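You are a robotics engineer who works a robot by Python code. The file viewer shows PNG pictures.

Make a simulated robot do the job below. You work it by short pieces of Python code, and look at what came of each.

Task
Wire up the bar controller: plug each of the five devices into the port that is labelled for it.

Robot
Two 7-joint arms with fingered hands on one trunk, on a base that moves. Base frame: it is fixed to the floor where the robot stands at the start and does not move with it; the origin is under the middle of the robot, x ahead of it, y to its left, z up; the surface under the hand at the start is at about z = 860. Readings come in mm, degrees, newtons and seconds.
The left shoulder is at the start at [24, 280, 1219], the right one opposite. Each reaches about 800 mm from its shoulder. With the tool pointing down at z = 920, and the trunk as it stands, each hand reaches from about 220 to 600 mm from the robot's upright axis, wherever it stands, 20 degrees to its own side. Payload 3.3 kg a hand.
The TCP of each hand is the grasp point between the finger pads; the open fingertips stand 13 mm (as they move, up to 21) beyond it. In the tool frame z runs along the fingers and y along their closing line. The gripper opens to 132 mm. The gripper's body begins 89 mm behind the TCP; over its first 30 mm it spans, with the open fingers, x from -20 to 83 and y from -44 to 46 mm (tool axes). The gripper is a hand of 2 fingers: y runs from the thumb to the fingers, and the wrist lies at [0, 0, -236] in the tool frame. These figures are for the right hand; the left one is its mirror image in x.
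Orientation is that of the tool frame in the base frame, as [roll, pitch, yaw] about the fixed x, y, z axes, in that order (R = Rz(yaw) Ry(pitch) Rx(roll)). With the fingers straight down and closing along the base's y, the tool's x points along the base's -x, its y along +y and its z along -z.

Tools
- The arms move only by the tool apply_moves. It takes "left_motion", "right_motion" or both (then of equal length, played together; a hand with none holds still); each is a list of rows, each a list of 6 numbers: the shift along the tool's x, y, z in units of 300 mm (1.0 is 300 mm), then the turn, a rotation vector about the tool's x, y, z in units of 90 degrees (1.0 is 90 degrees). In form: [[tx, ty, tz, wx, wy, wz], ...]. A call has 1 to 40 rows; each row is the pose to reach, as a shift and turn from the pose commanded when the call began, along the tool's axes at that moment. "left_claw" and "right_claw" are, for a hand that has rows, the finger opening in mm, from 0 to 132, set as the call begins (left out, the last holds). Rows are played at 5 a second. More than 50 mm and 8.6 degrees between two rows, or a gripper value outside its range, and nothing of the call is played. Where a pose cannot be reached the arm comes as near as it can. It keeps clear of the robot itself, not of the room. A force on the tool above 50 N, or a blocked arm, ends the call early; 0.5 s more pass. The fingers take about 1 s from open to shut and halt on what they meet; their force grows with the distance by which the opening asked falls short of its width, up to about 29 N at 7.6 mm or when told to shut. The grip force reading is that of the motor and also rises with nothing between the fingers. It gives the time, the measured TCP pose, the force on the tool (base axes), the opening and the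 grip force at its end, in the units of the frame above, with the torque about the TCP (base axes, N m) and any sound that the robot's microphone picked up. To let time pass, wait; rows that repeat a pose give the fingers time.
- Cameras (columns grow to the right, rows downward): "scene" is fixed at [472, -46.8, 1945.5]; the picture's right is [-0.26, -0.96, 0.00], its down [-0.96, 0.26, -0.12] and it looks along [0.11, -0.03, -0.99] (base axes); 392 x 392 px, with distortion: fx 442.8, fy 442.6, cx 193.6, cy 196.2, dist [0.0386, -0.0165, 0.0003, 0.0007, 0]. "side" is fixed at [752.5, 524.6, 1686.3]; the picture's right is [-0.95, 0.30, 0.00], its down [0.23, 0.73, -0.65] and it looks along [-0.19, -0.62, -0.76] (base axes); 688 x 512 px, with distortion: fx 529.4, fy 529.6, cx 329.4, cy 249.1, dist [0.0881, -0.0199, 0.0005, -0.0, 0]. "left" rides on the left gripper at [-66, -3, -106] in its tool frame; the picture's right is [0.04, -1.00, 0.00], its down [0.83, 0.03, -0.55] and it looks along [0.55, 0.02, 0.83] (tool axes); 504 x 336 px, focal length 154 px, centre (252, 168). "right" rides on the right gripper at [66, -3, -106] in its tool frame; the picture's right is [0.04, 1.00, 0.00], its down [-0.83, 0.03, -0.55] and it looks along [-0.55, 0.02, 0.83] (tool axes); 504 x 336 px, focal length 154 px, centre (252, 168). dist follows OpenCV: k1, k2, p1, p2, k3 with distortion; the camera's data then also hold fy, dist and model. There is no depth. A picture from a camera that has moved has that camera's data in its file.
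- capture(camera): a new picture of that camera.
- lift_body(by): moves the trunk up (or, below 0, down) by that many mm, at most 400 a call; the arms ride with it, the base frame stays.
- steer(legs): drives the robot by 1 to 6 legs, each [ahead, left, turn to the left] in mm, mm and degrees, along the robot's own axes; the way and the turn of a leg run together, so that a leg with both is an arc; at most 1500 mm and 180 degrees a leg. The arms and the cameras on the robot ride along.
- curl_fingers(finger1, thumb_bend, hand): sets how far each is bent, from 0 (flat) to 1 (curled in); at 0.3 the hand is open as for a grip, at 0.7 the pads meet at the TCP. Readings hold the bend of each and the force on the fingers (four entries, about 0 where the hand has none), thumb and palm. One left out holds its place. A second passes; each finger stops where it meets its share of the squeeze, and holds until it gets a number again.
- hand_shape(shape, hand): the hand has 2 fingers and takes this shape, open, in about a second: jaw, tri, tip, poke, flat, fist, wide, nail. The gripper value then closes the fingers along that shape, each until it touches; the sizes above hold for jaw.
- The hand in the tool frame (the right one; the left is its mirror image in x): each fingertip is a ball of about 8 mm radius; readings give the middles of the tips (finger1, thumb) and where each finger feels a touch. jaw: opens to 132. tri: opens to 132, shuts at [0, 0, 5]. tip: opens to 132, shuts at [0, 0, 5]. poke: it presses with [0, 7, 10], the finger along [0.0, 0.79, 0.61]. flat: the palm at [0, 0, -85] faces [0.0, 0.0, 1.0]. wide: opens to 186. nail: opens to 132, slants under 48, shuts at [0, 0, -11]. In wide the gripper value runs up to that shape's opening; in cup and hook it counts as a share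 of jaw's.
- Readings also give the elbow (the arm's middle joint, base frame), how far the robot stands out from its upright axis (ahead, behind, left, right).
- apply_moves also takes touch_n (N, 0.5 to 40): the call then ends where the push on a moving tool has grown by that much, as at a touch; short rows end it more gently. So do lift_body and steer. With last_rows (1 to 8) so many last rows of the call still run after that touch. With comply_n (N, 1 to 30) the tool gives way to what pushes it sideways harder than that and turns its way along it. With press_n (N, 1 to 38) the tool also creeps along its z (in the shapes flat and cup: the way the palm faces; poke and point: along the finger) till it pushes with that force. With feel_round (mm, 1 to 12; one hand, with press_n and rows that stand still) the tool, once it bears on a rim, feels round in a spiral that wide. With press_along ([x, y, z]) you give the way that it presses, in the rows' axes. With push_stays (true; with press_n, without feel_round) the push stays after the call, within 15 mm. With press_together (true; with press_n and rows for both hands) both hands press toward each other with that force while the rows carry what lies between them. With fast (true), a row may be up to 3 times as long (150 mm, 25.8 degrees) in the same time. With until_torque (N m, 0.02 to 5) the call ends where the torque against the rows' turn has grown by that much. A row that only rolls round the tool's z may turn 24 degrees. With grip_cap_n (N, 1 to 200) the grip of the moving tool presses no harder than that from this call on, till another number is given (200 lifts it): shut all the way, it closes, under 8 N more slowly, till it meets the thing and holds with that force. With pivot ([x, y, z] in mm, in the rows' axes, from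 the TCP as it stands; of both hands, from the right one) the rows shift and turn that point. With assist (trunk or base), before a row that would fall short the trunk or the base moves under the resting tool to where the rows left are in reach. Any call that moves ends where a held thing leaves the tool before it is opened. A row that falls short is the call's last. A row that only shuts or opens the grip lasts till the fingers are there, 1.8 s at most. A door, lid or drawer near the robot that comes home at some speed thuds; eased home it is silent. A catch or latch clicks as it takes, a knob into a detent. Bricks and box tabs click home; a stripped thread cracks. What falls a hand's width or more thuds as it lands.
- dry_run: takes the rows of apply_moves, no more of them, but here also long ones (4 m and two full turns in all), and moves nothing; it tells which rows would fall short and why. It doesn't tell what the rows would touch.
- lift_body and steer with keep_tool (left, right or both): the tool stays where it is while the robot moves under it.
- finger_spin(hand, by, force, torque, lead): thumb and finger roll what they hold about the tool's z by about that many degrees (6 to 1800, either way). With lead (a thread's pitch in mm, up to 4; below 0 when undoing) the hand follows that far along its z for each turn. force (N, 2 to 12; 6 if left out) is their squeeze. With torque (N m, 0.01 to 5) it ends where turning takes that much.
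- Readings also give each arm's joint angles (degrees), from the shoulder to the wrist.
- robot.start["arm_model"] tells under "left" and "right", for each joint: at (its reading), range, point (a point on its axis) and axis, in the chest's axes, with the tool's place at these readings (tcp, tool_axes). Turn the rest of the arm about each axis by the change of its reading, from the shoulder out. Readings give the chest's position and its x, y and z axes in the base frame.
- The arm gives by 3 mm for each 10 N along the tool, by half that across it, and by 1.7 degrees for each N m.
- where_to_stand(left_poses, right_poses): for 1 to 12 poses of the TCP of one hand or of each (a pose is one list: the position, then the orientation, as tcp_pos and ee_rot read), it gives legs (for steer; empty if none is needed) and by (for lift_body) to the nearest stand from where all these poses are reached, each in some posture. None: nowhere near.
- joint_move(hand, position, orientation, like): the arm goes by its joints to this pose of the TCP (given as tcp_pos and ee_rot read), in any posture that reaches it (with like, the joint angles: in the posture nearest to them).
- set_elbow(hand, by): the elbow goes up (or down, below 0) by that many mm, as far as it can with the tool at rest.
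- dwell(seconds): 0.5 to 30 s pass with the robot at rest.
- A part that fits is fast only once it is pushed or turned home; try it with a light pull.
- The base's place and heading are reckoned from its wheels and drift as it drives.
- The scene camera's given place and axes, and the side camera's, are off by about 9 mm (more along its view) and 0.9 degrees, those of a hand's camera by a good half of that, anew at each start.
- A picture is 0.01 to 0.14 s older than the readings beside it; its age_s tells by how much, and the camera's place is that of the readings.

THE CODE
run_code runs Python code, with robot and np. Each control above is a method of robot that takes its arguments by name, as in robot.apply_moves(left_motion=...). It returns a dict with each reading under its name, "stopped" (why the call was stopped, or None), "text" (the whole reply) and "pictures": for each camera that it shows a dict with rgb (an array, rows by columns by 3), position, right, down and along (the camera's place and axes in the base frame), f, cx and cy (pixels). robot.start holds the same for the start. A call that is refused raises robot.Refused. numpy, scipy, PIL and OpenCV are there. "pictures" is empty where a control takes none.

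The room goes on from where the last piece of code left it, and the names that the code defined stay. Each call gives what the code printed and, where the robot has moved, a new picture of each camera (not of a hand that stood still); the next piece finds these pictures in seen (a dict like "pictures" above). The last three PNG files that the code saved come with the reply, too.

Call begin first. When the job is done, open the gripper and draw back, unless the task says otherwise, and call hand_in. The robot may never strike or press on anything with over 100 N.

Request:
begin()

```text
The code runs in /workdir/runs/start0.
time: 0.0
left_tcp_pos: [395.1, 110.7, 1157.7]
left_ee_rot: [-180.0, -0.1, -179.9]
left_wrist_force: [0.1, 0.0, 0.0]
left_torque: [0.03, 0.01, -0.01]
left_grip_width: 131.8
left_gripper_force: 0.0
left_shape: jaw
left_bend: [0.3, 0.3]
left_finger forces: [0.0, 0.1, 0.1, 0.0, 0.1, 0.0]
left_fingertips: [[-0.1, 73.8, 4.6], [-0.3, -75.1, 4.8]]
left_joint angles: [139.7, -0.5, -115.5, 73.5, -83.7, 53.2, -114.5]
left_elbow: [226.2, 250.8, 1427.4]
right_tcp_pos: [287.8, -195.4, 1222.9]
right_ee_rot: [180.0, 0.0, 179.9]
right_wrist_force: [-0.1, -1.2, -0.5]
right_torque: [-0.01, 0.03, 0.03]
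right_grip_width: 131.9
right_gripper_force: 0.0
right_shape: jaw
right_bend: [0.3, 0.3]
right_finger forces: [0.0, 0.1, 0.0, 0.0, 0.1, 0.0]
right_fingertips: [[0.0, 73.7, 5.3], [1.1, -73.8, 5.1]]
right_joint angles: [159.9, 20.4, -112.1, 104.0, -83.7, 62.5, 73.8]
right_elbow: [135.2, -356.8, 1477.7]
trunk travel left (down, up): [-500.0, 261.0]
robot x, y, heading: [2.3, 1.0, -0.1]
stands out: [486.0, 280.0, 341.0, 421.0]
chest position: [7.8, -0.8, 1217.4]
chest axes: [[0.9997, 0.0, -0.0229], [0.0, 1.0, 0.0006], [0.0229, -0.0006, 0.9997]]
at 0 s; pictures: scene, right, left, side
```

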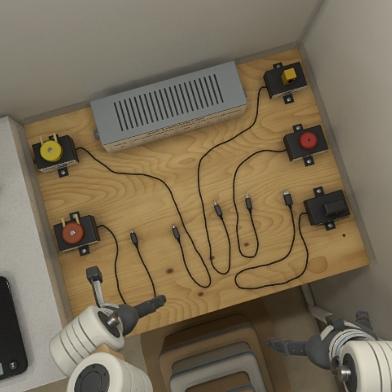

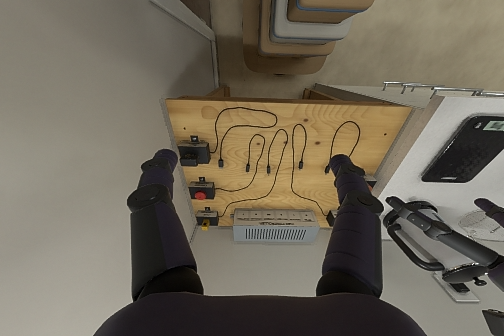

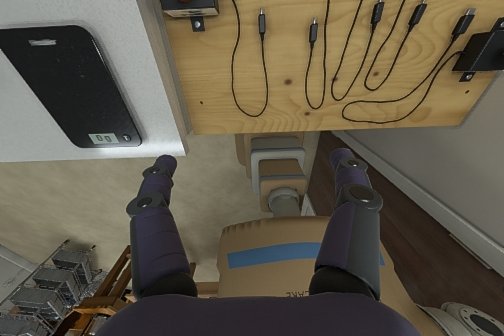

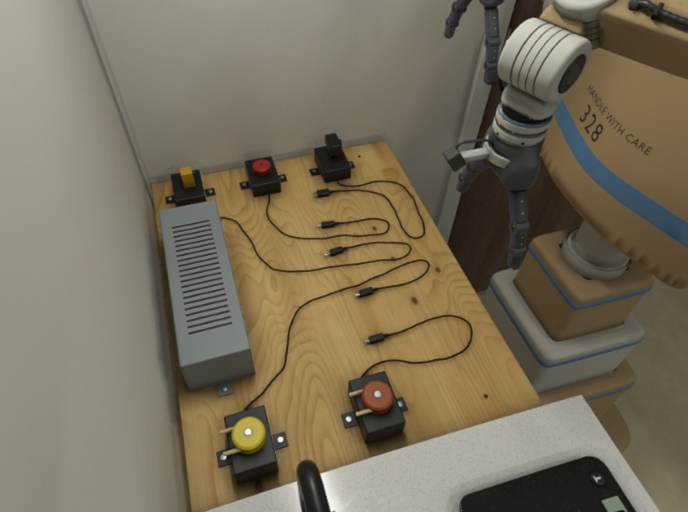

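```python
import cv2, numpy as np
from PIL import Image
print(robot.start.keys())
for k,v in robot.start['pictures'].items():
    print(k,{a:(b if a!='rgb' else b.shape) for a,b in v.items()})
print(robot.start['arm_model'])
def save(img,name,s=1,crop=None):
    if crop is not None:
        x0,y0,x1,y1=crop; img=img[y0:y1,x0:x1]
    if s!=1: img=cv2.resize(img,None,fx=s,fy=s,interpolation=cv2.INTER_CUBIC)
    Image.fromarray(img).save(name)
P=robot.start['pictures']
save(P['scene']['rgb'],'a.png',3)
save(P['side']['rgb'],'b.png',3,(130,110,520,512))
save(P['right']['rgb'],'c.png',5,(150,80,400,270))
```

```text
dict_keys(['stopped', 'text', 'time', 'left_tcp_pos', 'left_ee_rot', 'left_wrist_force', 'left_torque', 'left_grip_width', 'left_gripper_force', 'left_shape', 'left_bend', 'left_finger forces', 'left_fingertips', 'left_joint angles', 'left_elbow', 'right_tcp_pos', 'right_ee_rot', 'right_wrist_force', 'right_torque', 'right_grip_width', 'right_gripper_force', 'right_shape', 'right_bend', 'right_finger forces', 'right_fingertips', 'right_joint angles', 'right_elbow', 'trunk travel left (down, up)', 'robot x, y, heading', 'stands out', 'chest position', 'chest axes', 'pictures', 'arm_model'])
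scene {'position': array([ 472. ,  -46.8, 1945.5]), 'right': array([-0.2625, -0.9649,  0.    ]), 'down': array([-0.9583,  0.2607, -0.1171]), 'along': array([ 0.113 , -0.0307, -0.9931]), 'f': 442.8, 'cx': 193.6, 'cy': 196.2, 'fy': 442.6, 'dist': array([ 0.0386, -0.0165,  0.0003,  0.0007,  0.    ]), 'model': 'radial', 'age_s': 0.092, 'rgb': (392, 392, 3)}
right {'position': array([ 220.6, -196.5, 1328.2]), 'right': array([-3.880e-02,  9.992e-01,  4.000e-04]), 'down': array([0.8316, 0.0321, 0.5544]), 'along': array([ 0.554 ,  0.0219, -0.8323]), 'f': 153.5, 'cx': 252.0, 'cy': 168.0, 'age_s': 0.08, 'rgb': (336, 504, 3)}
left {'position': array([ 462.1,  108.9, 1262.8]), 'right': array([-4.050e-02, -9.992e-01,  3.000e-04]), 'down': array([-0.8325,  0.0339,  0.5531]), 'along': array([-0.5527,  0.0222, -0.8332]), 'f': 153.5, 'cx': 252.0, 'cy': 168.0, 'age_s': 0.083, 'rgb': (336, 504, 3)}
side {'position': array([ 752.5,  524.6, 1686.3]), 'right': array([-0.9542,  0.2993,  0.    ]), 'down': array([ 0.228 ,  0.727 , -0.6477]), 'along': array([-0.1939, -0.618 , -0.7619]), 'f': 529.4, 'cx': 329.4, 'cy': 249.1, 'fy': 529.6, 'dist': array([ 0.0881, -0.0199,  0.0005, -0.    ,  0.    ]), 'model': 'radial', 'age_s': 0.093, 'rgb': (512, 688, 3)}
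{'left': {'at': [139.75, -0.46, -115.48, 73.51, -83.68, 53.18, -114.51], 'range': [[-66.0, 170.0], [-23.0, 147.0], [-147.0, 147.0], [2.0, 144.0], [-84.0, 84.0], [-115.0, 115.0], [-172.0, 172.0]], 'point': [[16.1, 214.9, 0.8], [16.1, 280.9, 0.7], [72.4, 280.3, 67.6], [212.8, 253.2, 215.6], [325.5, 88.4, 228.1], [378.1, 111.8, 186.9], [379.4, 111.8, 132.0]], 'axis': [[0.0, -1.0, 0.0006], [-0.7652, 0.0004, 0.6438], [-0.6438, 0.0076, -0.7652], [0.693, 0.4299, -0.5788], [-0.5252, -0.249, -0.8138], [-0.4147, 0.9099, -0.0108], [-0.025, 0.0005, 0.9997]], 'slides': [False, False, False, False, False, False, False], 'tcp': [384.0, 111.7, -49.3], 'tool_axes': [[-0.9997, 0.0001, -0.025], [0.0001, 1.0, -0.0005], [0.025, -0.0005, -0.9997]]}, 'right': {'at': [159.95, 20.44, -112.1, 103.95, -83.69, 62.47, 73.8], 'range': [[-66.0, 170.0], [-23.0, 147.0], [-147.0, 147.0], [2.0, 144.0], [-84.0, 84.0], [-115.0, 115.0], [-172.0, 172.0]], 'point': [[16.1, -213.4, 1.0], [16.1, -279.5, 1.1], [44.0, -310.0, 78.1], [122.0, -356.5, 262.7], [207.9, -176.6, 279.9], [268.9, -194.2, 248.7], [270.3, -194.2, 193.7]], 'axis': [[0.0, -1.0, 0.0006], [0.9405, -0.0002, -0.3399], [0.3185, -0.3487, 0.8815], [-0.8267, 0.3528, 0.4383], [0.421, -0.129, 0.8979], [0.2802, 0.9599, 0.0066], [0.0254, -0.0006, -0.9997]], 'slides': [False, False, False, False, False, False, False], 'tcp': [274.9, -194.3, 12.4], 'tool_axes': [[-0.9997, 0.0013, -0.0254], [0.0013, 1.0, -0.0005], [0.0254, -0.0006, -0.9997]]}}
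at 0 s; pictures: a.png, b.png, c.png
```

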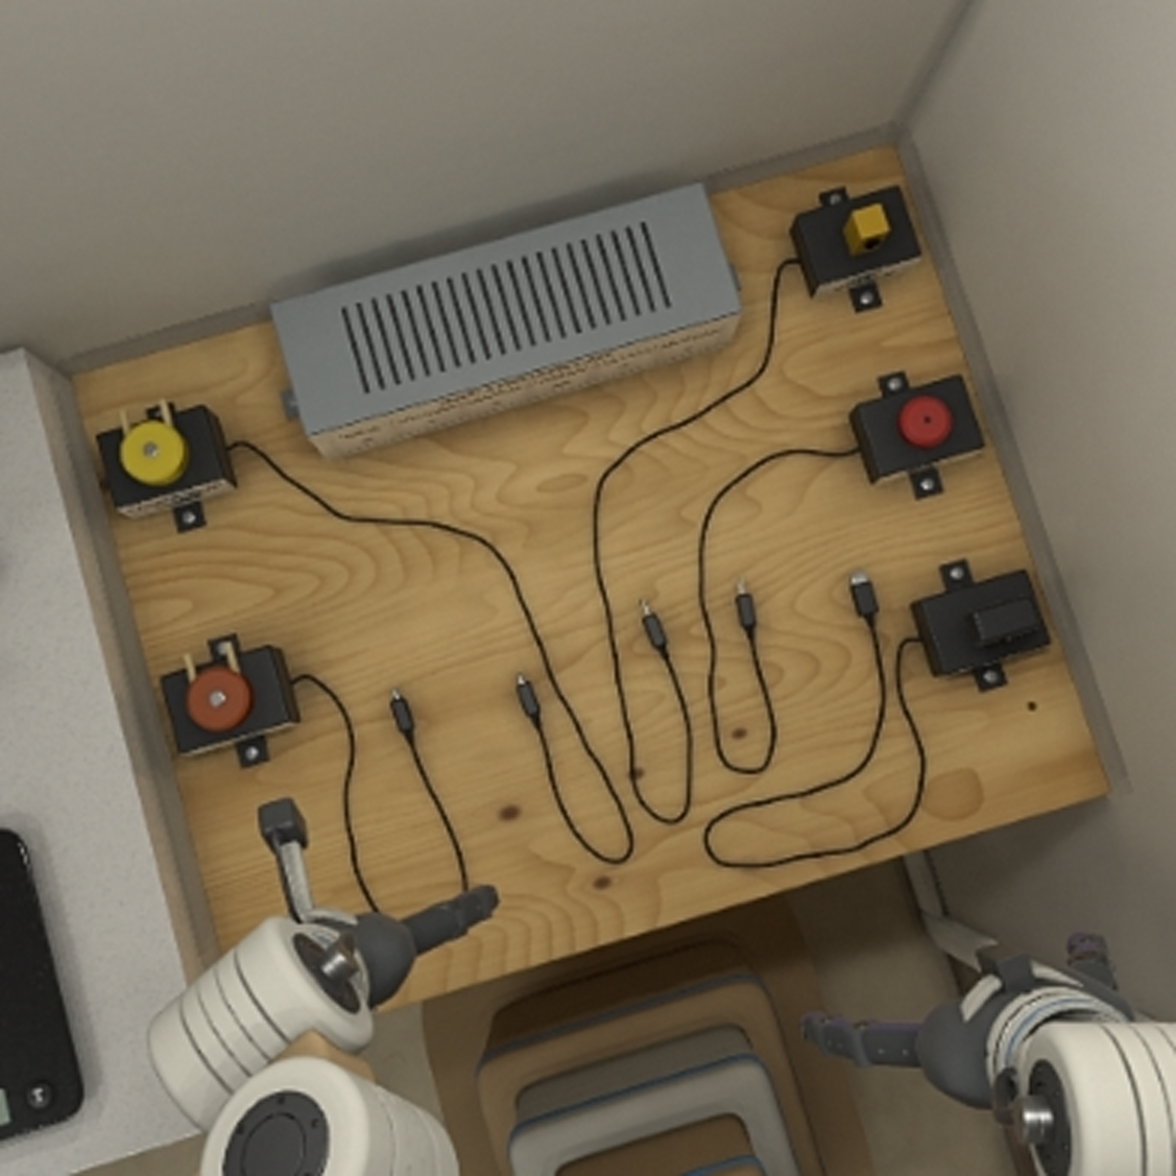

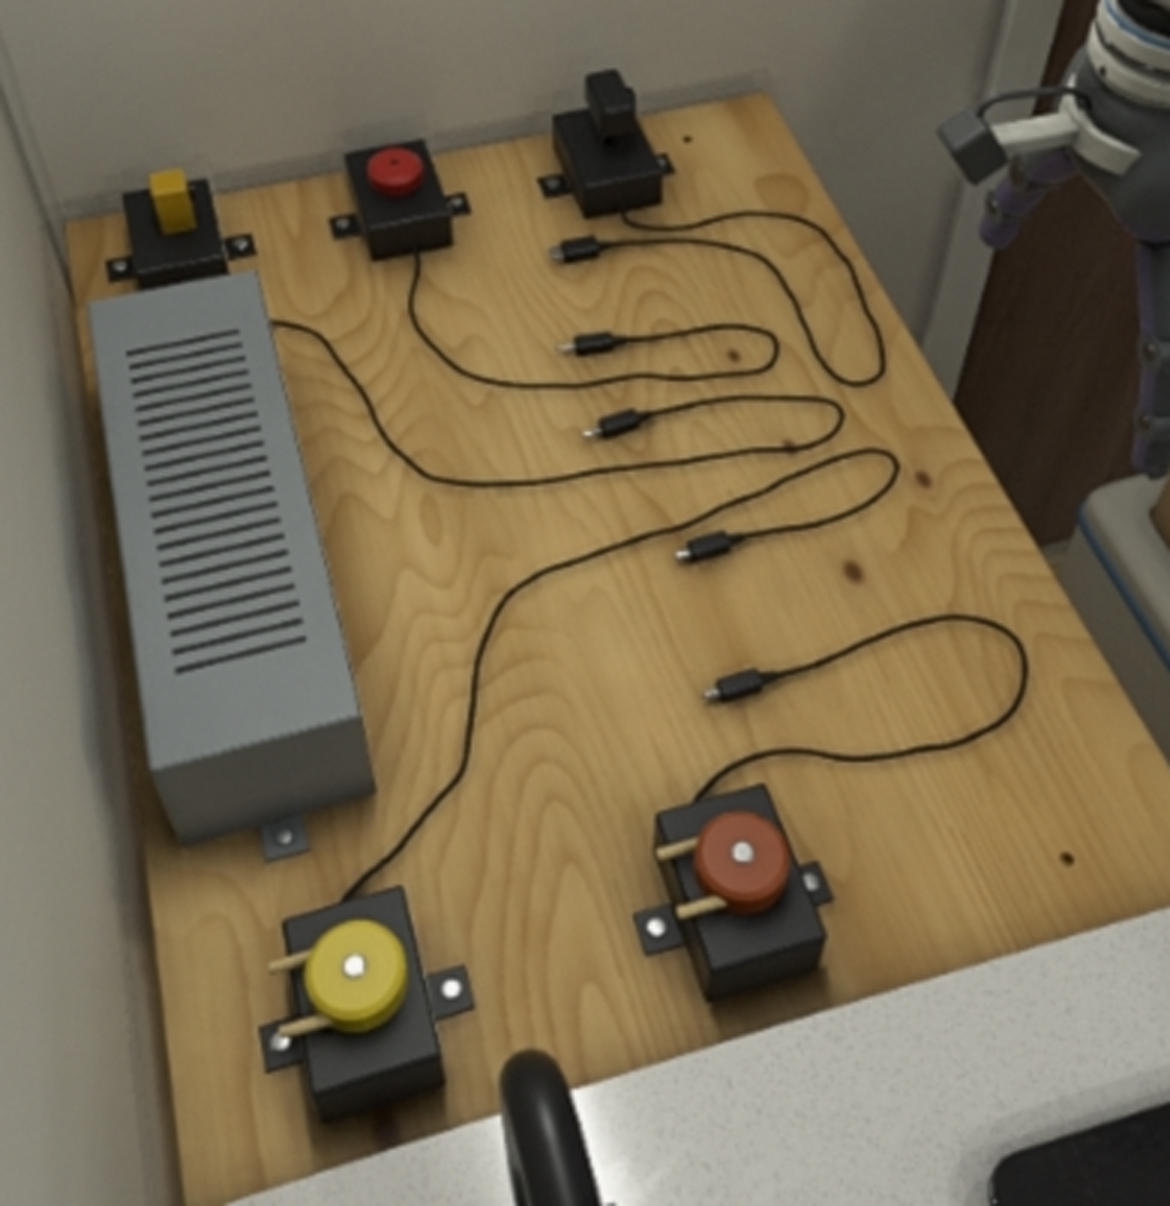

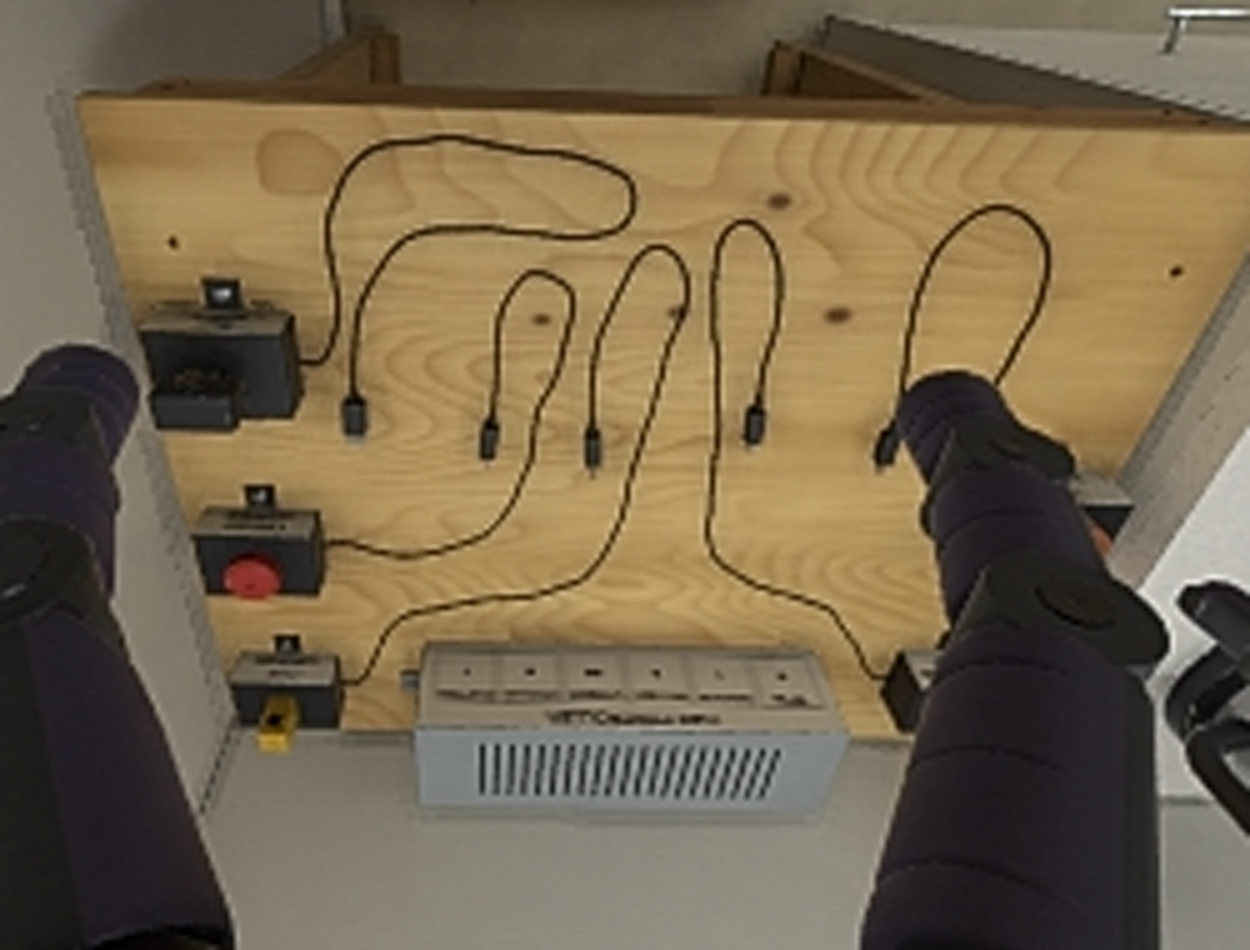

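```python
from scipy.spatial.transform import Rotation as Rot
def ray(p,u,v):
    fx=p['f']; fy=p.get('fy',fx)
    if 'dist' in p:
        K=np.array([[fx,0,p['cx']],[0,fy,p['cy']],[0,0,1]])
        x,y=cv2.undistortPoints(np.array([[[u,v]]],float),K,np.array(p['dist']))[0,0]
    else: x,y=(u-p['cx'])/fx,(v-p['cy'])/fy
    d=x*np.array(p['right'])+y*np.array(p['down'])+np.array(p['along'])
    return np.array(p['position'],float),d/np.linalg.norm(d)
def onz(p,u,v,z):
    o,d=ray(p,u,v); return o+d*(z-o[2])/d[2]
def onx(p,u,v,x):
    o,d=ray(p,u,v); return o+d*(x-o[0])/d[0]
def tri(obs):
    A=np.zeros((3,3));b=np.zeros(3)
    rs=[ray(*o) for o in obs]
    for o,d in rs:
        M=np.eye(3)-np.outer(d,d);A+=M;b+=M@o
    X=np.linalg.solve(A,b)
    return X,[float(np.linalg.norm(np.cross(X-o,d))) for o,d in rs]
def proj(p,X):
    d=np.array(X,float)-p['position']
    x,y,z=d@p['right'],d@p['down'],d@p['along']
    x/=z;y/=z
    if 'dist' in p:
        k=p['dist'];r2=x*x+y*y;s=1+k[0]*r2+k[1]*r2*r2
        x,y=x*s,y*s
    return np.array([p['cx']+p['f']*x,p['cy']+p.get('fy',p['f'])*y])
np.set_printoptions(precision=1,suppress=True)
S,D,Rr=P['scene'],P['side'],P['right']
pts={'plug1':((402,712),(741,685)),'plug2':((527,697),(709,547)),'plug3':((653,632),(619,423)),'plug4':((745,610),(594,344)),'plug5':((864,599),(579,249)),
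'ctl_topfrontL':((307,432),(358,716)),'ctl_topfrontR':((740,307),(257,273)),'ctl_topbackL':((272,304),(152,767)),'ctl_botfrontL':((327,456),(374,791)),'knot':((510,812),(853,572)),'hole':((1032,706),(688,139)),'corner':((1108,792),(768,95)),
'yel':((151,450),(354,966)),'org':((218,698),(742,852)),'red':((927,420),(396,163)),'ybox':((868,220),(168,183))}
for k,(a,b) in pts.items():
    print(k,tri([(S,a[0]/3,a[1]/3),(D,130+b[0]/3,110+b[1]/3)]))
```

```text
plug1 (array([531.7,  86.3, 876.1]), [3.961140487774949, 3.961140487775144])
plug2 (array([516.1, -13. , 875.4]), [4.853434764669042, 4.853434764669066])
plug3 (array([ 539.6, -124.5,  878.2]), [5.0778348970202725, 5.077834897020093])
plug4 (array([ 535.5, -200.2,  877.1]), [7.0926939768860375, 7.092693976885921])
plug5 (array([ 518.3, -294.7,  877.3]), [7.813086175507269, 7.813086175507132])
ctl_topfrontL (array([749.2,  91.8, 964. ]), [3.3555002885551075, 3.3555002885553873])
ctl_topfrontR (array([ 750.1, -246.5,  967. ]), [9.425398767821763, 9.425398767821529])
ctl_topbackL (array([851. ,  92.3, 969.5]), [2.654922875535661, 2.654922875535578])
ctl_botfrontL (array([749.2,  92.1, 883.1]), [2.9466017254977883, 2.9466017254978127])
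knot (array([432.1,  24. , 862.7]), [3.92896356611938, 3.9289635661194557])
hole (array([ 398.2, -400.8,  866.8]), [10.450178972042567, 10.45017897204257])
corner (array([ 315.9, -439.5,  861.3]), [11.443773854195145, 11.443773854195095])
yel (array([774.6, 211.4, 945.9]), [0.41282198953377713, 0.41282198953387567])
org (array([578.3, 209. , 934.8]), [0.35349539812131897, 0.3534953981210897])
red (array([ 635.3, -368.9,  929.6]), [9.752126851564952, 9.752126851564947])
ybox (array([ 792.9, -362. ,  957.4]), [9.563550005239442, 9.563550005239392])
at 0 s; pictures: none, as the robot has not moved
```

```python
L=P['left']
print('table right edge', onz(S,1108/3,792/3,860), onz(S,895/3,150/3,860), onz(S,76/3,375/3,860))
print('counter', tri([(S,24/3,350/3),(D,200,512)]))
print('counter corner', tri([(L,187,156),(D,582,396)]))
print('table front', onz(L,190,133,860), onz(L,460,126,860))
def Rm(rpy): return Rot.from_euler('xyz',rpy,degrees=True).as_matrix()
def rpy(R): return Rot.from_matrix(R).as_euler('xyz',degrees=True)
def Rtool(tilt=0,yaw=0,roll=0):
    # right hand, camera at the robot's side; tilt: fingers swing forward
    R0=np.diag([-1.,1,-1])
    return Rot.from_euler('z',yaw,degrees=True).as_matrix()@Rot.from_euler('x',roll,degrees=True).as_matrix()@Rot.from_euler('y',-tilt,degrees=True).as_matrix()@R0
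print(np.round(Rtool(30)*100))
for t in (0,20,30,45):
    poses=[list(map(float,list(p)+list(rpy(Rtool(t))))) for p in [(730,60,905),(730,-220,905),(520,-295,870),(530,86,870)]]
    try: print(t,robot.where_to_stand(right_poses=poses)['text'])
    except Exception as e: print(e)
```

```text
table right edge [ 325.8 -445.4  860. ] [ 888.2 -436.9  860. ] [879.3 278.9 860. ]
counter (array([862.3, 288.8, 951.5]), [12.14017104432785, 12.14017104432791])
counter corner (array([270.7, 289.5, 904.6]), [0.7084622859002331, 0.7084622859002084])
table front [316.6 284.4 860. ] [ 306.7 -440.   860. ]
[[-87.   0.  50.]
 [  0. 100.   0.]
 [-50.   0. -87.]]
0 legs: [[75.0, 0.0, 0.0], [0.0, 0.0, 60.0]]
by: 0.0
20 legs: [[0.0, 0.0, 60.0]]
by: 0.0
30 legs: [[0.0, 0.0, 60.0]]
by: 0.0
45 legs: [[0.0, 75.0, 0.0], [0.0, 0.0, 30.0]]
by: -100.0
at 0 s; pictures: scene, side
```

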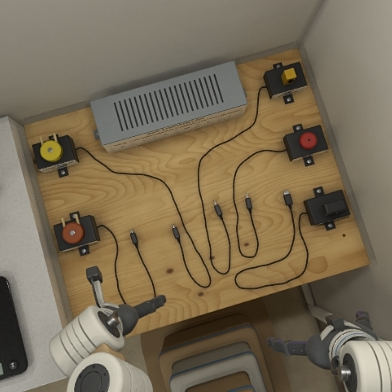

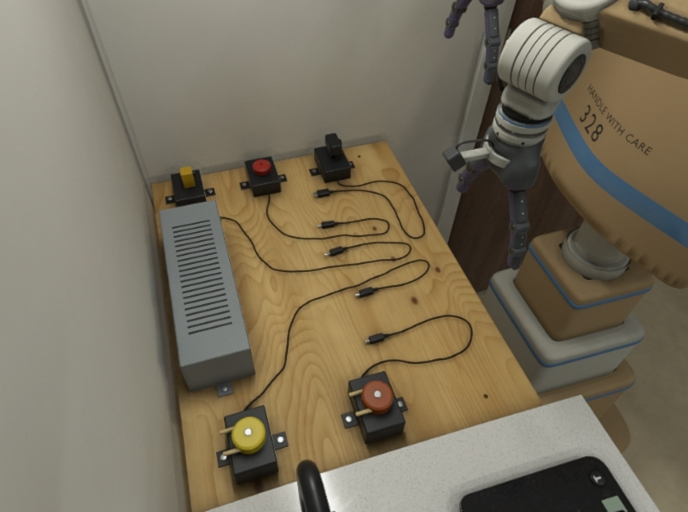

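```python
st={'last':robot.start}
cmd={h:(np.array(robot.start[h+'_tcp_pos'],float),Rm(robot.start[h+'_ee_rot'])) for h in('left','right')}
def meas(h,r=None):
    r=r or st['last']; return np.array(r[h+'_tcp_pos'],float),Rm(r[h+'_ee_rot'])
def sync(h=None):
    for k in ([h] if h else ['left','right']): cmd[k]=meas(k)
def rows_to(h,p,R=None,step=30,astep=6,n=None,base=None):
    p0,R0=base or cmd[h]
    if R is None: R=R0
    dp=R0.T@(np.array(p,float)-p0); rv=Rot.from_matrix(R0.T@R).as_rotvec(degrees=True)
    if n is None: n=int(max(1,np.ceil(np.linalg.norm(dp)/step),np.ceil(np.linalg.norm(rv)/astep)))
    return [list(map(float,np.r_[dp*(i/n)/300,rv*(i/n)/90])) for i in range(1,n+1)]
def show(r,h):
    print(h,'pos',r[h+'_tcp_pos'],'rot',r[h+'_ee_rot'],'F',r[h+'_wrist_force'],'T',r[h+'_torque'],'w',r[h+'_grip_width'],'gf',r[h+'_gripper_force'],'elb',r[h+'_elbow'],'stop',r['stopped'])
def goto(h,p,R=None,claw=None,step=30,astep=6,hold=0,quiet=False,**kw):
    rows=rows_to(h,p,R,step,astep); rows+= [rows[-1]]*hold
    a={h+'_motion':rows}
    if claw is not None: a[h+'_claw']=claw
    r=robot.apply_moves(**a,**kw); st['last']=r
    Rt=cmd[h][1] if R is None else R
    cmd[h]=(np.array(p,float),Rt)
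    e=np.linalg.norm(meas(h)[0]-cmd[h][0])
    if r['stopped'] or e>4:
        print('!! stopped/err',r['stopped'],round(e,1)); print(r['text'][:300]); sync(h)
    if not quiet: show(r,h)
    return r
def dry(h,p,R=None):
    return robot.dry_run(**{h+'_motion':rows_to(h,p,R,60,12)})['text']
print(dry('left',(330,300,1180)))
print(dry('right',(560,-100,1000),Rtool(30)))
print(dry('right',(680,-100,930),Rtool(40)))
print(dry('right',(730,60,905),Rtool(30)))
```

```text
every row is in reach
left fingertips at the last pose, as now bent (base frame): [[328.0, 375.0, 1176.0], [328.0, 226.0, 1176.0]]
every row is in reach
right fingertips at the last pose, as now bent (base frame): [[560.0, -25.0, 996.0], [560.0, -173.0, 996.0]]
every row is in reach
right fingertips at the last pose, as now bent (base frame): [[681.0, -25.0, 927.0], [681.0, -173.0, 927.0]]
right hand would fall short: row 7, 8, 9, 10, 11 (row 7: the arm would meet the robot's body; short by 49.0 mm and 2.0 degrees; no clear posture reaches the last pose from here; it does with the base 141.0 mm ahead and 141.0 to the left; with assist the robot looks for a place from which the rows are in reach)
right fingertips at the last pose, as now bent (base frame): [[730.0, 135.0, 901.0], [730.0, -13.0, 901.0]]
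at 0 s; pictures: scene, side
```

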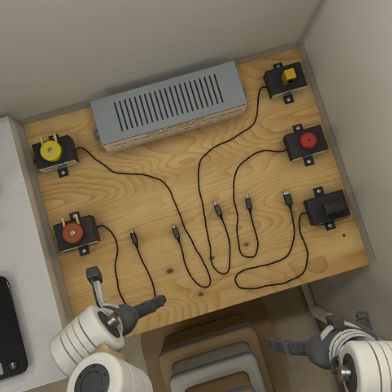

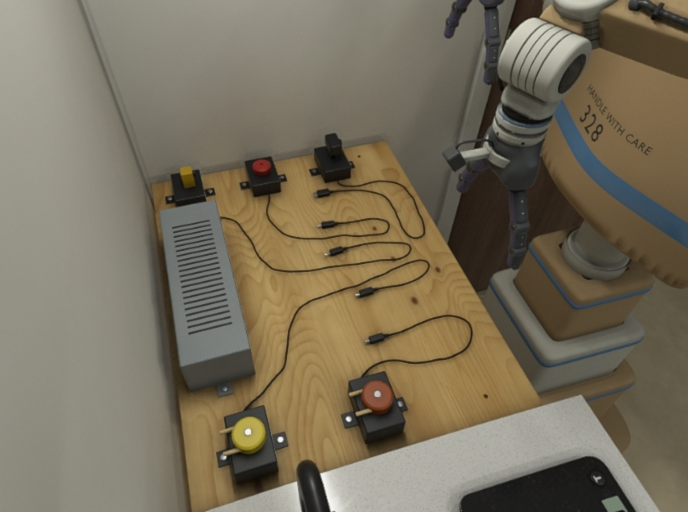

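```python
goto('left',(330,300,1180))
goto('right',(420,-120,1130),Rtool(15))
goto('right',(560,-100,1020),Rtool(30))
print(st['last']['text'])
```

```text
left pos [330.7, 299.7, 1183.4] rot [-180.0, -0.1, -179.9] F [-0.3, -0.7, 0.1] T [0.01, -0.01, -0.02] w 131.8 gf 0.0 elb [131.1, 405.5, 1462.3] stop None
right pos [417.3, -118.0, 1131.2] rot [180.0, 15.2, -180.0] F [-0.1, 0.7, 0.1] T [0.01, 0.04, 0.04] w 131.9 gf 0.1 elb [210.2, -295.1, 1440.4] stop None
right pos [560.1, -97.4, 1020.8] rot [180.0, 29.7, 179.8] F [-0.4, -0.3, 0.1] T [0.01, -0.04, 0.0] w 131.9 gf 0.0 elb [282.5, -247.4, 1352.9] stop None
time: 6.6
left_tcp_pos: [330.4, 300.8, 1182.2]
left_ee_rot: [-180.0, -0.1, -179.9]
left_wrist_force: [0.1, -0.5, 0.5]
left_torque: [0.01, -0.02, 0.04]
left_grip_width: 131.8
left_gripper_force: 0.1
left_shape: jaw
left_bend: [0.3, 0.3]
left_finger forces: [0.0, 0.0, 0.0, 0.0, 0.0, 0.0]
left_fingertips: [[-0.1, 73.8, 4.6], [-0.3, -75.1, 4.8]]
left_joint angles: [161.6, 29.3, -133.9, 105.0, -78.3, 55.0, -122.8]
left_elbow: [132.4, 405.4, 1460.4]
right_tcp_pos: [560.1, -97.4, 1020.8]
right_ee_rot: [180.0, 29.7, 179.8]
right_wrist_force: [-0.4, -0.3, 0.1]
right_torque: [0.01, -0.04, 0.0]
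right_grip_width: 131.9
right_gripper_force: 0.0
right_shape: jaw
right_bend: [0.3, 0.3]
right_finger forces: [0.0, 0.1, 0.0, 0.0, 0.0, 0.0]
right_fingertips: [[0.0, 73.7, 5.3], [1.1, -73.8, 5.1]]
right_joint angles: [122.3, -2.2, -128.9, 78.7, -51.8, 8.3, 83.5]
right_elbow: [282.5, -247.4, 1352.9]
right joints allow a turn about the tool's z of: [110.0, -260.0]
trunk travel left (down, up): [-500.0, 261.0]
robot x, y, heading: [2.3, 1.0, -0.1]
stands out: [575.0, 280.0, 479.0, 341.0]
chest position: [8.9, 1.8, 1217.9]
chest axes: [[0.9997, 0.0, -0.0233], [0.0, 1.0, -0.001], [0.0233, 0.001, 0.9997]]
at 7 s; pictures: scene, right, left, side
```

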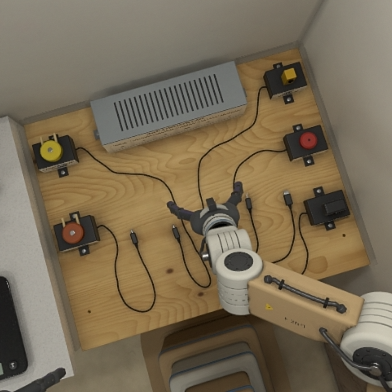

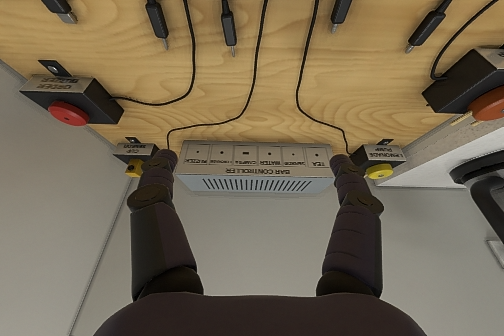

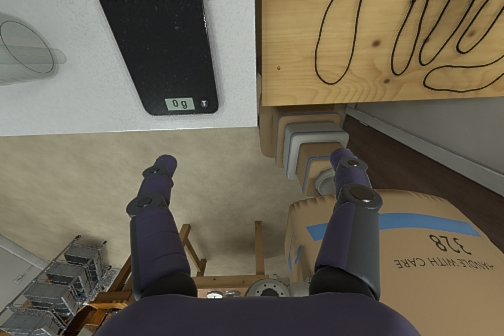

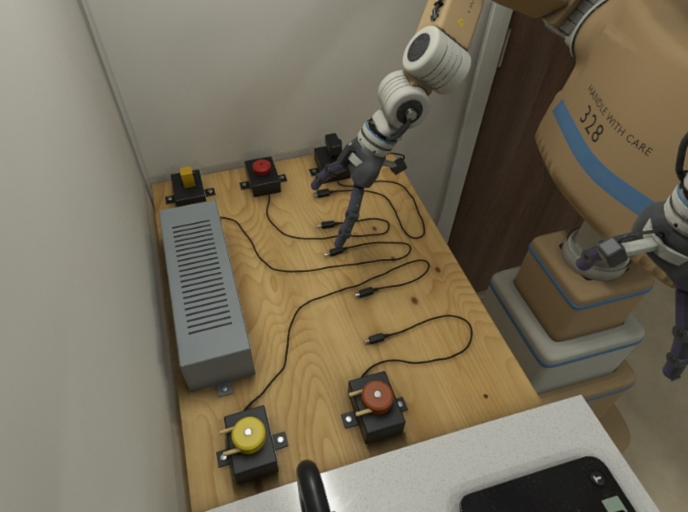

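```python
def up(p,name,s=3,crop=None):
    img=p['rgb']
    if crop is not None:
        x0,y0,x1,y1=crop; img=img[y0:y1,x0:x1]
    img=cv2.resize(img,None,fx=s,fy=s,interpolation=cv2.INTER_CUBIC)[::-1,::-1]
    Image.fromarray(np.ascontiguousarray(img)).save(name)
views=[seen['right']]
up(seen['right'],'a.png',4,(0,0,504,220))
r=goto('right',(690,-85,935),Rtool(35),hold=2)
p=robot.capture(camera='right')['pictures']['right']; views.append(p)
up(p,'b.png',4,(50,40,454,260))
print(st['last']['right_joint angles'],st['last']['chest position'])
```

```text
!! stopped/err None 39.6
time: 8.2
left_tcp_pos: [330.4, 300.5, 1182.4]
left_ee_rot: [-180.0, -0.1, -179.9]
left_wrist_force: [0.1, 0.2, 0.5]
left_torque: [0.0, -0.01, -0.02]
left_grip_width: 131.8
left_gripper_force: 0.0
left_shape: jaw
left_bend: [0.3, 0.3]
left_finger forces: [0.1, 0.0, 0.0, 0.0, 0.1, 0.0]
left_fingertip
right pos [657.3, -88.0, 957.2] rot [-179.8, 33.5, -179.9] F [0.9, 0.1, 0.2] T [-0.03, -0.04, 0.04] w 131.9 gf 0.1 elb [297.9, -177.3, 1223.6] stop None
[96.4, -17.6, -133.2, 23.2, -50.4, 16.0, 57.3] [9.1, 2.0, 1217.5]
at 8 s; pictures: scene, right, side, b.png
```

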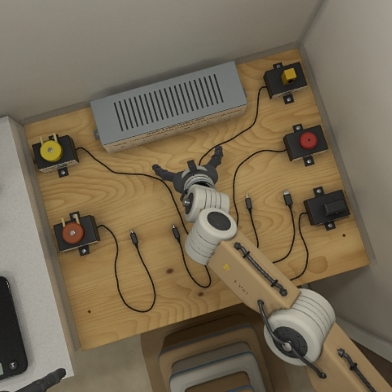

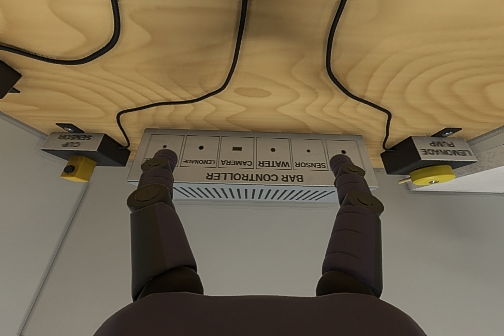

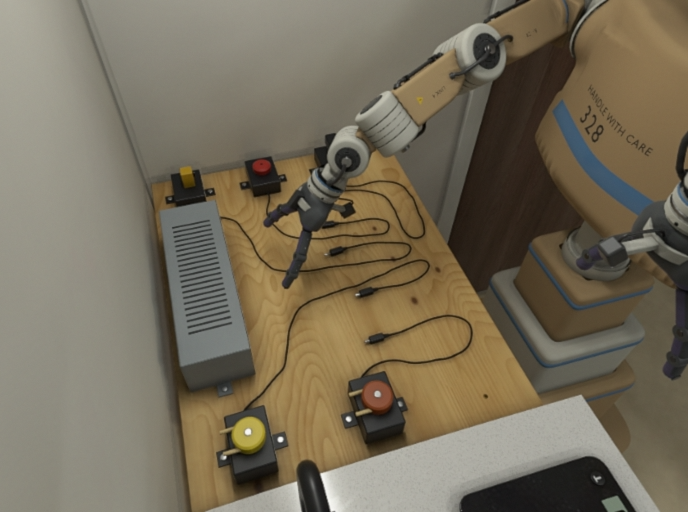

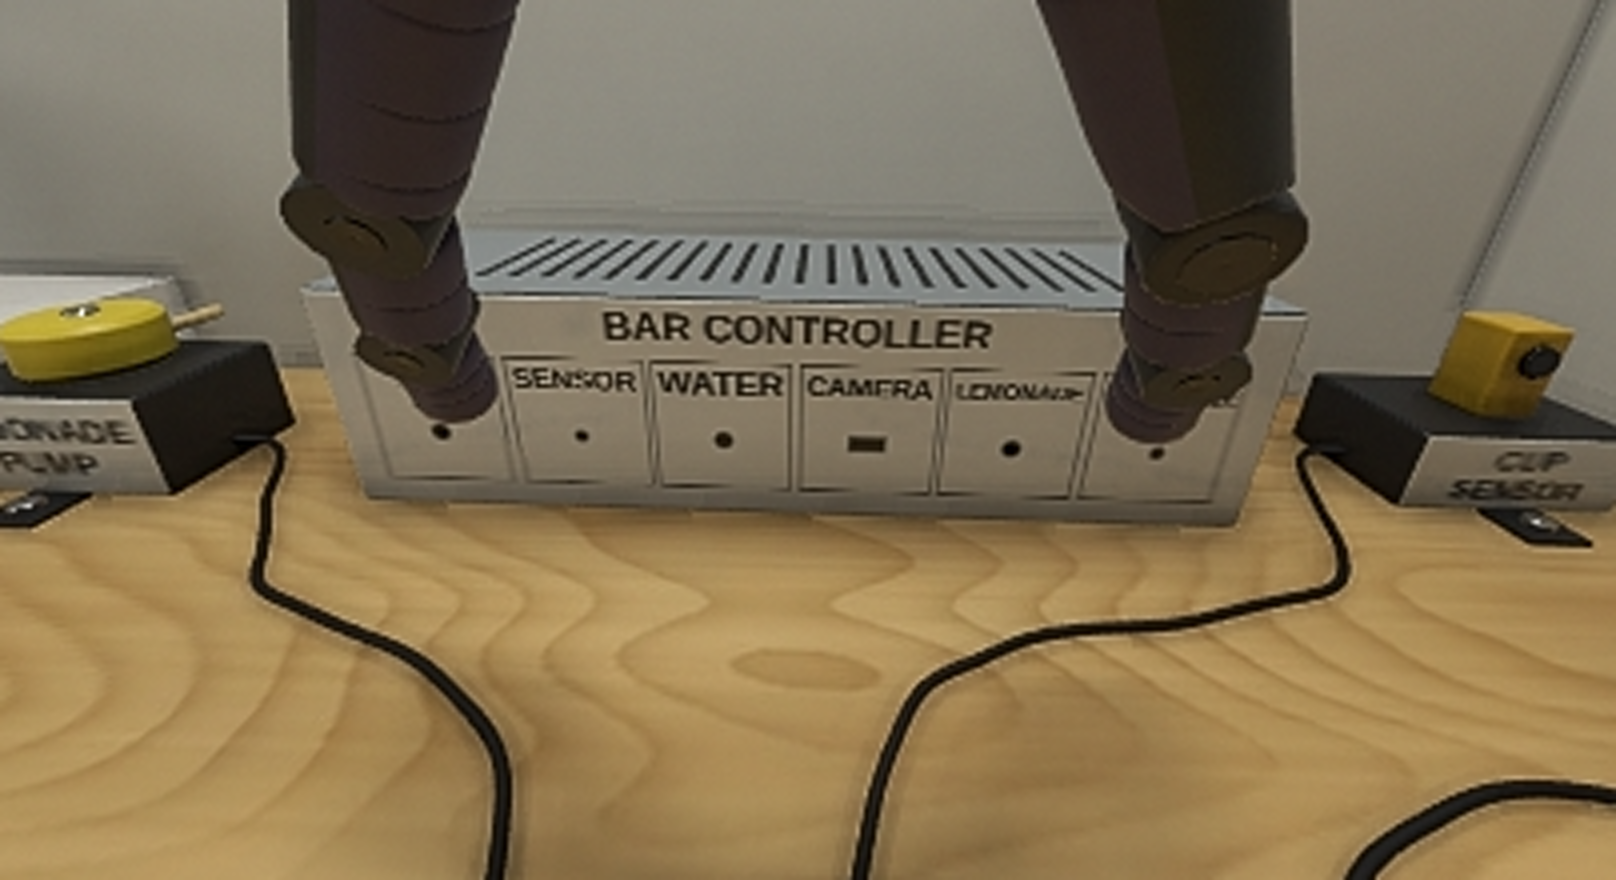

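```python
up(views[0],'a.png',4,(0,0,504,220))
r=goto('right',(520,-60,1020),Rtool(25),hold=2)
print(dry('right',(470,60,990),Rtool(25,30)))
print(dry('right',(460,110,980),Rtool(25,40)))
```

```text
right pos [519.9, -59.6, 1020.9] rot [179.8, 25.5, -179.8] F [0.0, -0.2, -0.4] T [-0.01, 0.0, -0.02] w 131.9 gf 0.0 elb [290.8, -242.4, 1326.5] stop None
every row is in reach
right fingertips at the last pose, as now bent (base frame): [[433.0, 124.0, 984.0], [507.0, -4.0, 984.0]]
right hand would fall short: row 4 (row 4: the arm would meet the robot's body; short by 24.0 mm and 5.0 degrees; no clear posture reaches the last pose from here; it does with the base 71.0 mm ahead and 71.0 to the left; it does with the tool turned by [10.0, 9.0, 6.0] degrees about the base axes; with assist the robot looks for a place from which the rows are in reach)
right fingertips at the last pose, as now bent (base frame): [[412.0, 167.0, 974.0], [507.0, 54.0, 975.0]]
at 10 s; pictures: scene, right, side
```

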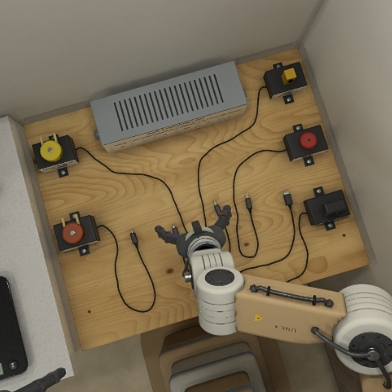

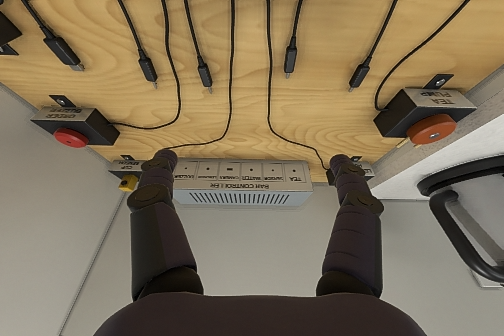

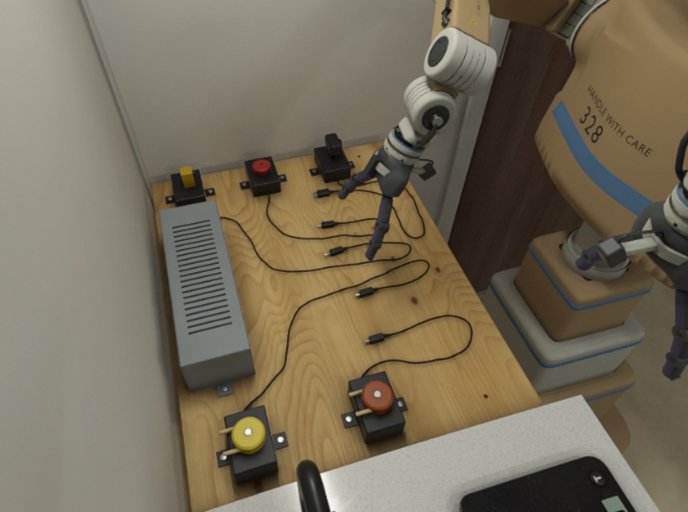

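```python
views.append(seen['right'])
up(seen['right'],'a.png',4,(0,0,504,220))
r=goto('right',(470,-230,1000),Rtool(25,-10),hold=2)
p=robot.capture(camera='right')['pictures']['right']; views.append(p)
up(p,'b.png',4,(0,0,504,240))
```

```text
!! stopped/err None 4.8
time: 12.0
left_tcp_pos: [330.7, 301.7, 1182.8]
left_ee_rot: [-180.0, -0.1, -179.9]
left_wrist_force: [-0.2, -0.5, 0.5]
left_mean force: [0.14, 0.0, 0.17]
left_torque: [-0.02, 0.02, 0.0]
left_grip_width: 131.8
left_gripper_force: 0.0
left_shape: jaw
left_bend: [0.3, 0.3]
left_finger forces: [0.1, 0.
right pos [467.1, -226.3, 999.1] rot [179.7, 25.3, 169.9] F [0.3, -0.2, -0.7] T [0.01, -0.04, 0.03] w 131.9 gf 0.1 elb [270.8, -384.1, 1336.0] stop None
at 12 s; pictures: scene, right, side
```

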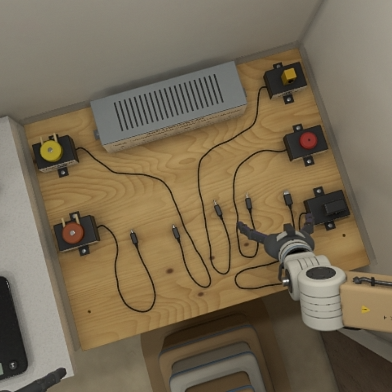

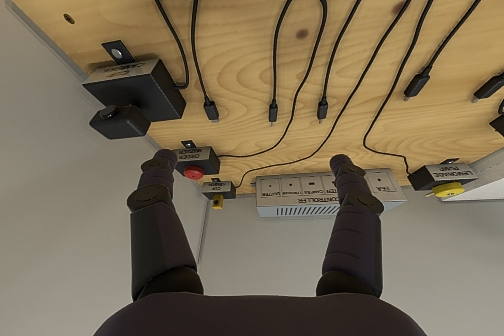

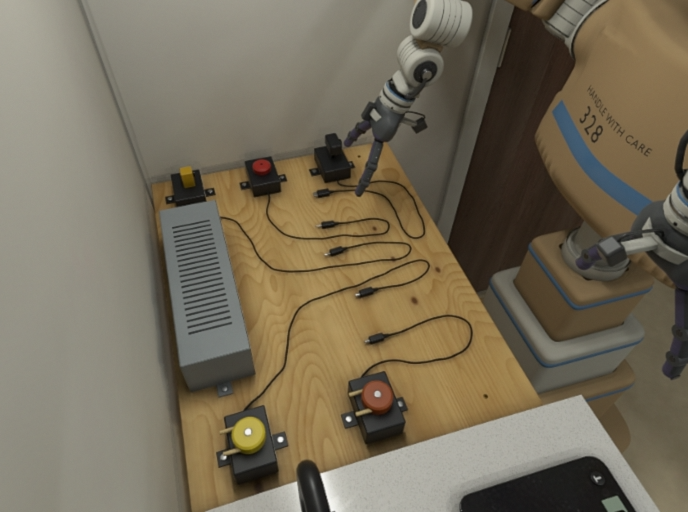

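```python
print(st['last']['text'])
up(views[2],'a.png',3,(0,0,504,220))
up(views[3],'b.png',5,(50,20,350,220))
print(robot.dwell(seconds=0.5)['text'])
```

```text
time: 12.0
left_tcp_pos: [330.7, 301.7, 1182.8]
left_ee_rot: [-180.0, -0.1, -179.9]
left_wrist_force: [-0.2, -0.5, 0.5]
left_mean force: [0.14, 0.0, 0.17]
left_torque: [-0.02, 0.02, 0.0]
left_grip_width: 131.8
left_gripper_force: 0.0
left_shape: jaw
left_bend: [0.3, 0.3]
left_finger forces: [0.1, 0.0, 0.1, 0.1, 0.0, 0.0]
left_fingertips: [[-0.1, 73.8, 4.6], [-0.3, -75.1, 4.8]]
left_joint angles: [162.5, 28.5, -135.3, 104.8, -77.1, 55.8, -122.9]
left_elbow: [127.8, 401.4, 1462.4]
right_tcp_pos: [467.1, -226.3, 999.1]
right_ee_rot: [179.7, 25.3, 169.9]
right_wrist_force: [0.3, -0.2, -0.7]
right_mean force: [-0.37, -0.07, 0.02]
right_torque: [0.01, -0.04, 0.03]
right_grip_width: 131.9
right_gripper_force: 0.1
right_shape: jaw
right_bend: [0.3, 0.3]
right_finger forces: [0.0, 0.0, 0.1, 0.0, 0.0, 0.1]
right_fingertips: [[0.0, 73.7, 5.3], [1.1, -73.8, 5.1]]
right_joint angles: [119.7, 26.2, -115.0, 111.9, -70.8, -6.2, 93.4]
right_elbow: [270.8, -384.1, 1336.0]
right joints allow a turn about the tool's z of: [80.0, -270.0]
trunk travel left (down, up): [-500.0, 261.0]
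robot x, y, heading: [2.3, 1.0, -0.1]
stands out: [493.0, 280.0, 475.0, 452.0]
chest position: [8.0, 0.1, 1216.3]
chest axes: [[0.9997, 0.0, -0.0235], [0.0, 1.0, -0.0005], [0.0235, 0.0005, 0.9997]]
time: 12.5
left_tcp_pos: [330.5, 301.4, 1183.0]
left_ee_rot: [-180.0, -0.1, -179.9]
left_wrist_force: [0.0, -0.8, 0.4]
left_mean force: [0.13, 0.18, -0.2]
left_torque: [-0.02, 0.02, 0.01]
left_grip_width: 131.8
left_gripper_force: 0.1
left_shape: jaw
left_bend: [0.3, 0.3]
left_finger forces: [0.1, 0.0, 0.0, 0.1, 0.0, 0.0]
left_fingertips: [[-0.1, 73.8, 4.6], [-0.3, -75.1, 4.8]]
left_joint angles: [162.5, 28.6, -135.3, 104.8, -77.1, 55.8, -122.8]
left_elbow: [127.8, 401.4, 1462.4]
right_tcp_pos: [467.0, -226.5, 999.1]
right_ee_rot: [179.7, 25.3, 169.9]
right_wrist_force: [0.3, -0.8, -0.2]
right_mean force: [0.0, -0.34, 0.3]
right_torque: [-0.04, 0.0, 0.0]
right_grip_width: 131.9
right_gripper_force: 0.0
right_shape: jaw
right_bend: [0.3, 0.3]
right_finger forces: [0.0, 0.0, 0.0, 0.0, 0.1, 0.1]
right_fingertips: [[0.0, 73.7, 5.3], [1.1, -73.8, 5.1]]
right_joint angles: [119.7, 26.1, -115.0, 111.9, -70.9, -6.2, 93.4]
right_elbow: [270.8, -384.1, 1336.0]
trunk travel left (down, up): [-500.0, 261.0]
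robot x, y, heading: [2.3, 1.0, -0.1]
stands out: [493.0, 280.0, 475.0, 452.0]
chest position: [7.8, -0.2, 1216.3]
chest axes: [[0.9997, -0.0001, -0.0235], [0.0, 1.0, -0.0003], [0.0235, 0.0003, 0.9997]]
at 13 s; pictures: scene, side, a.png, b.png
```

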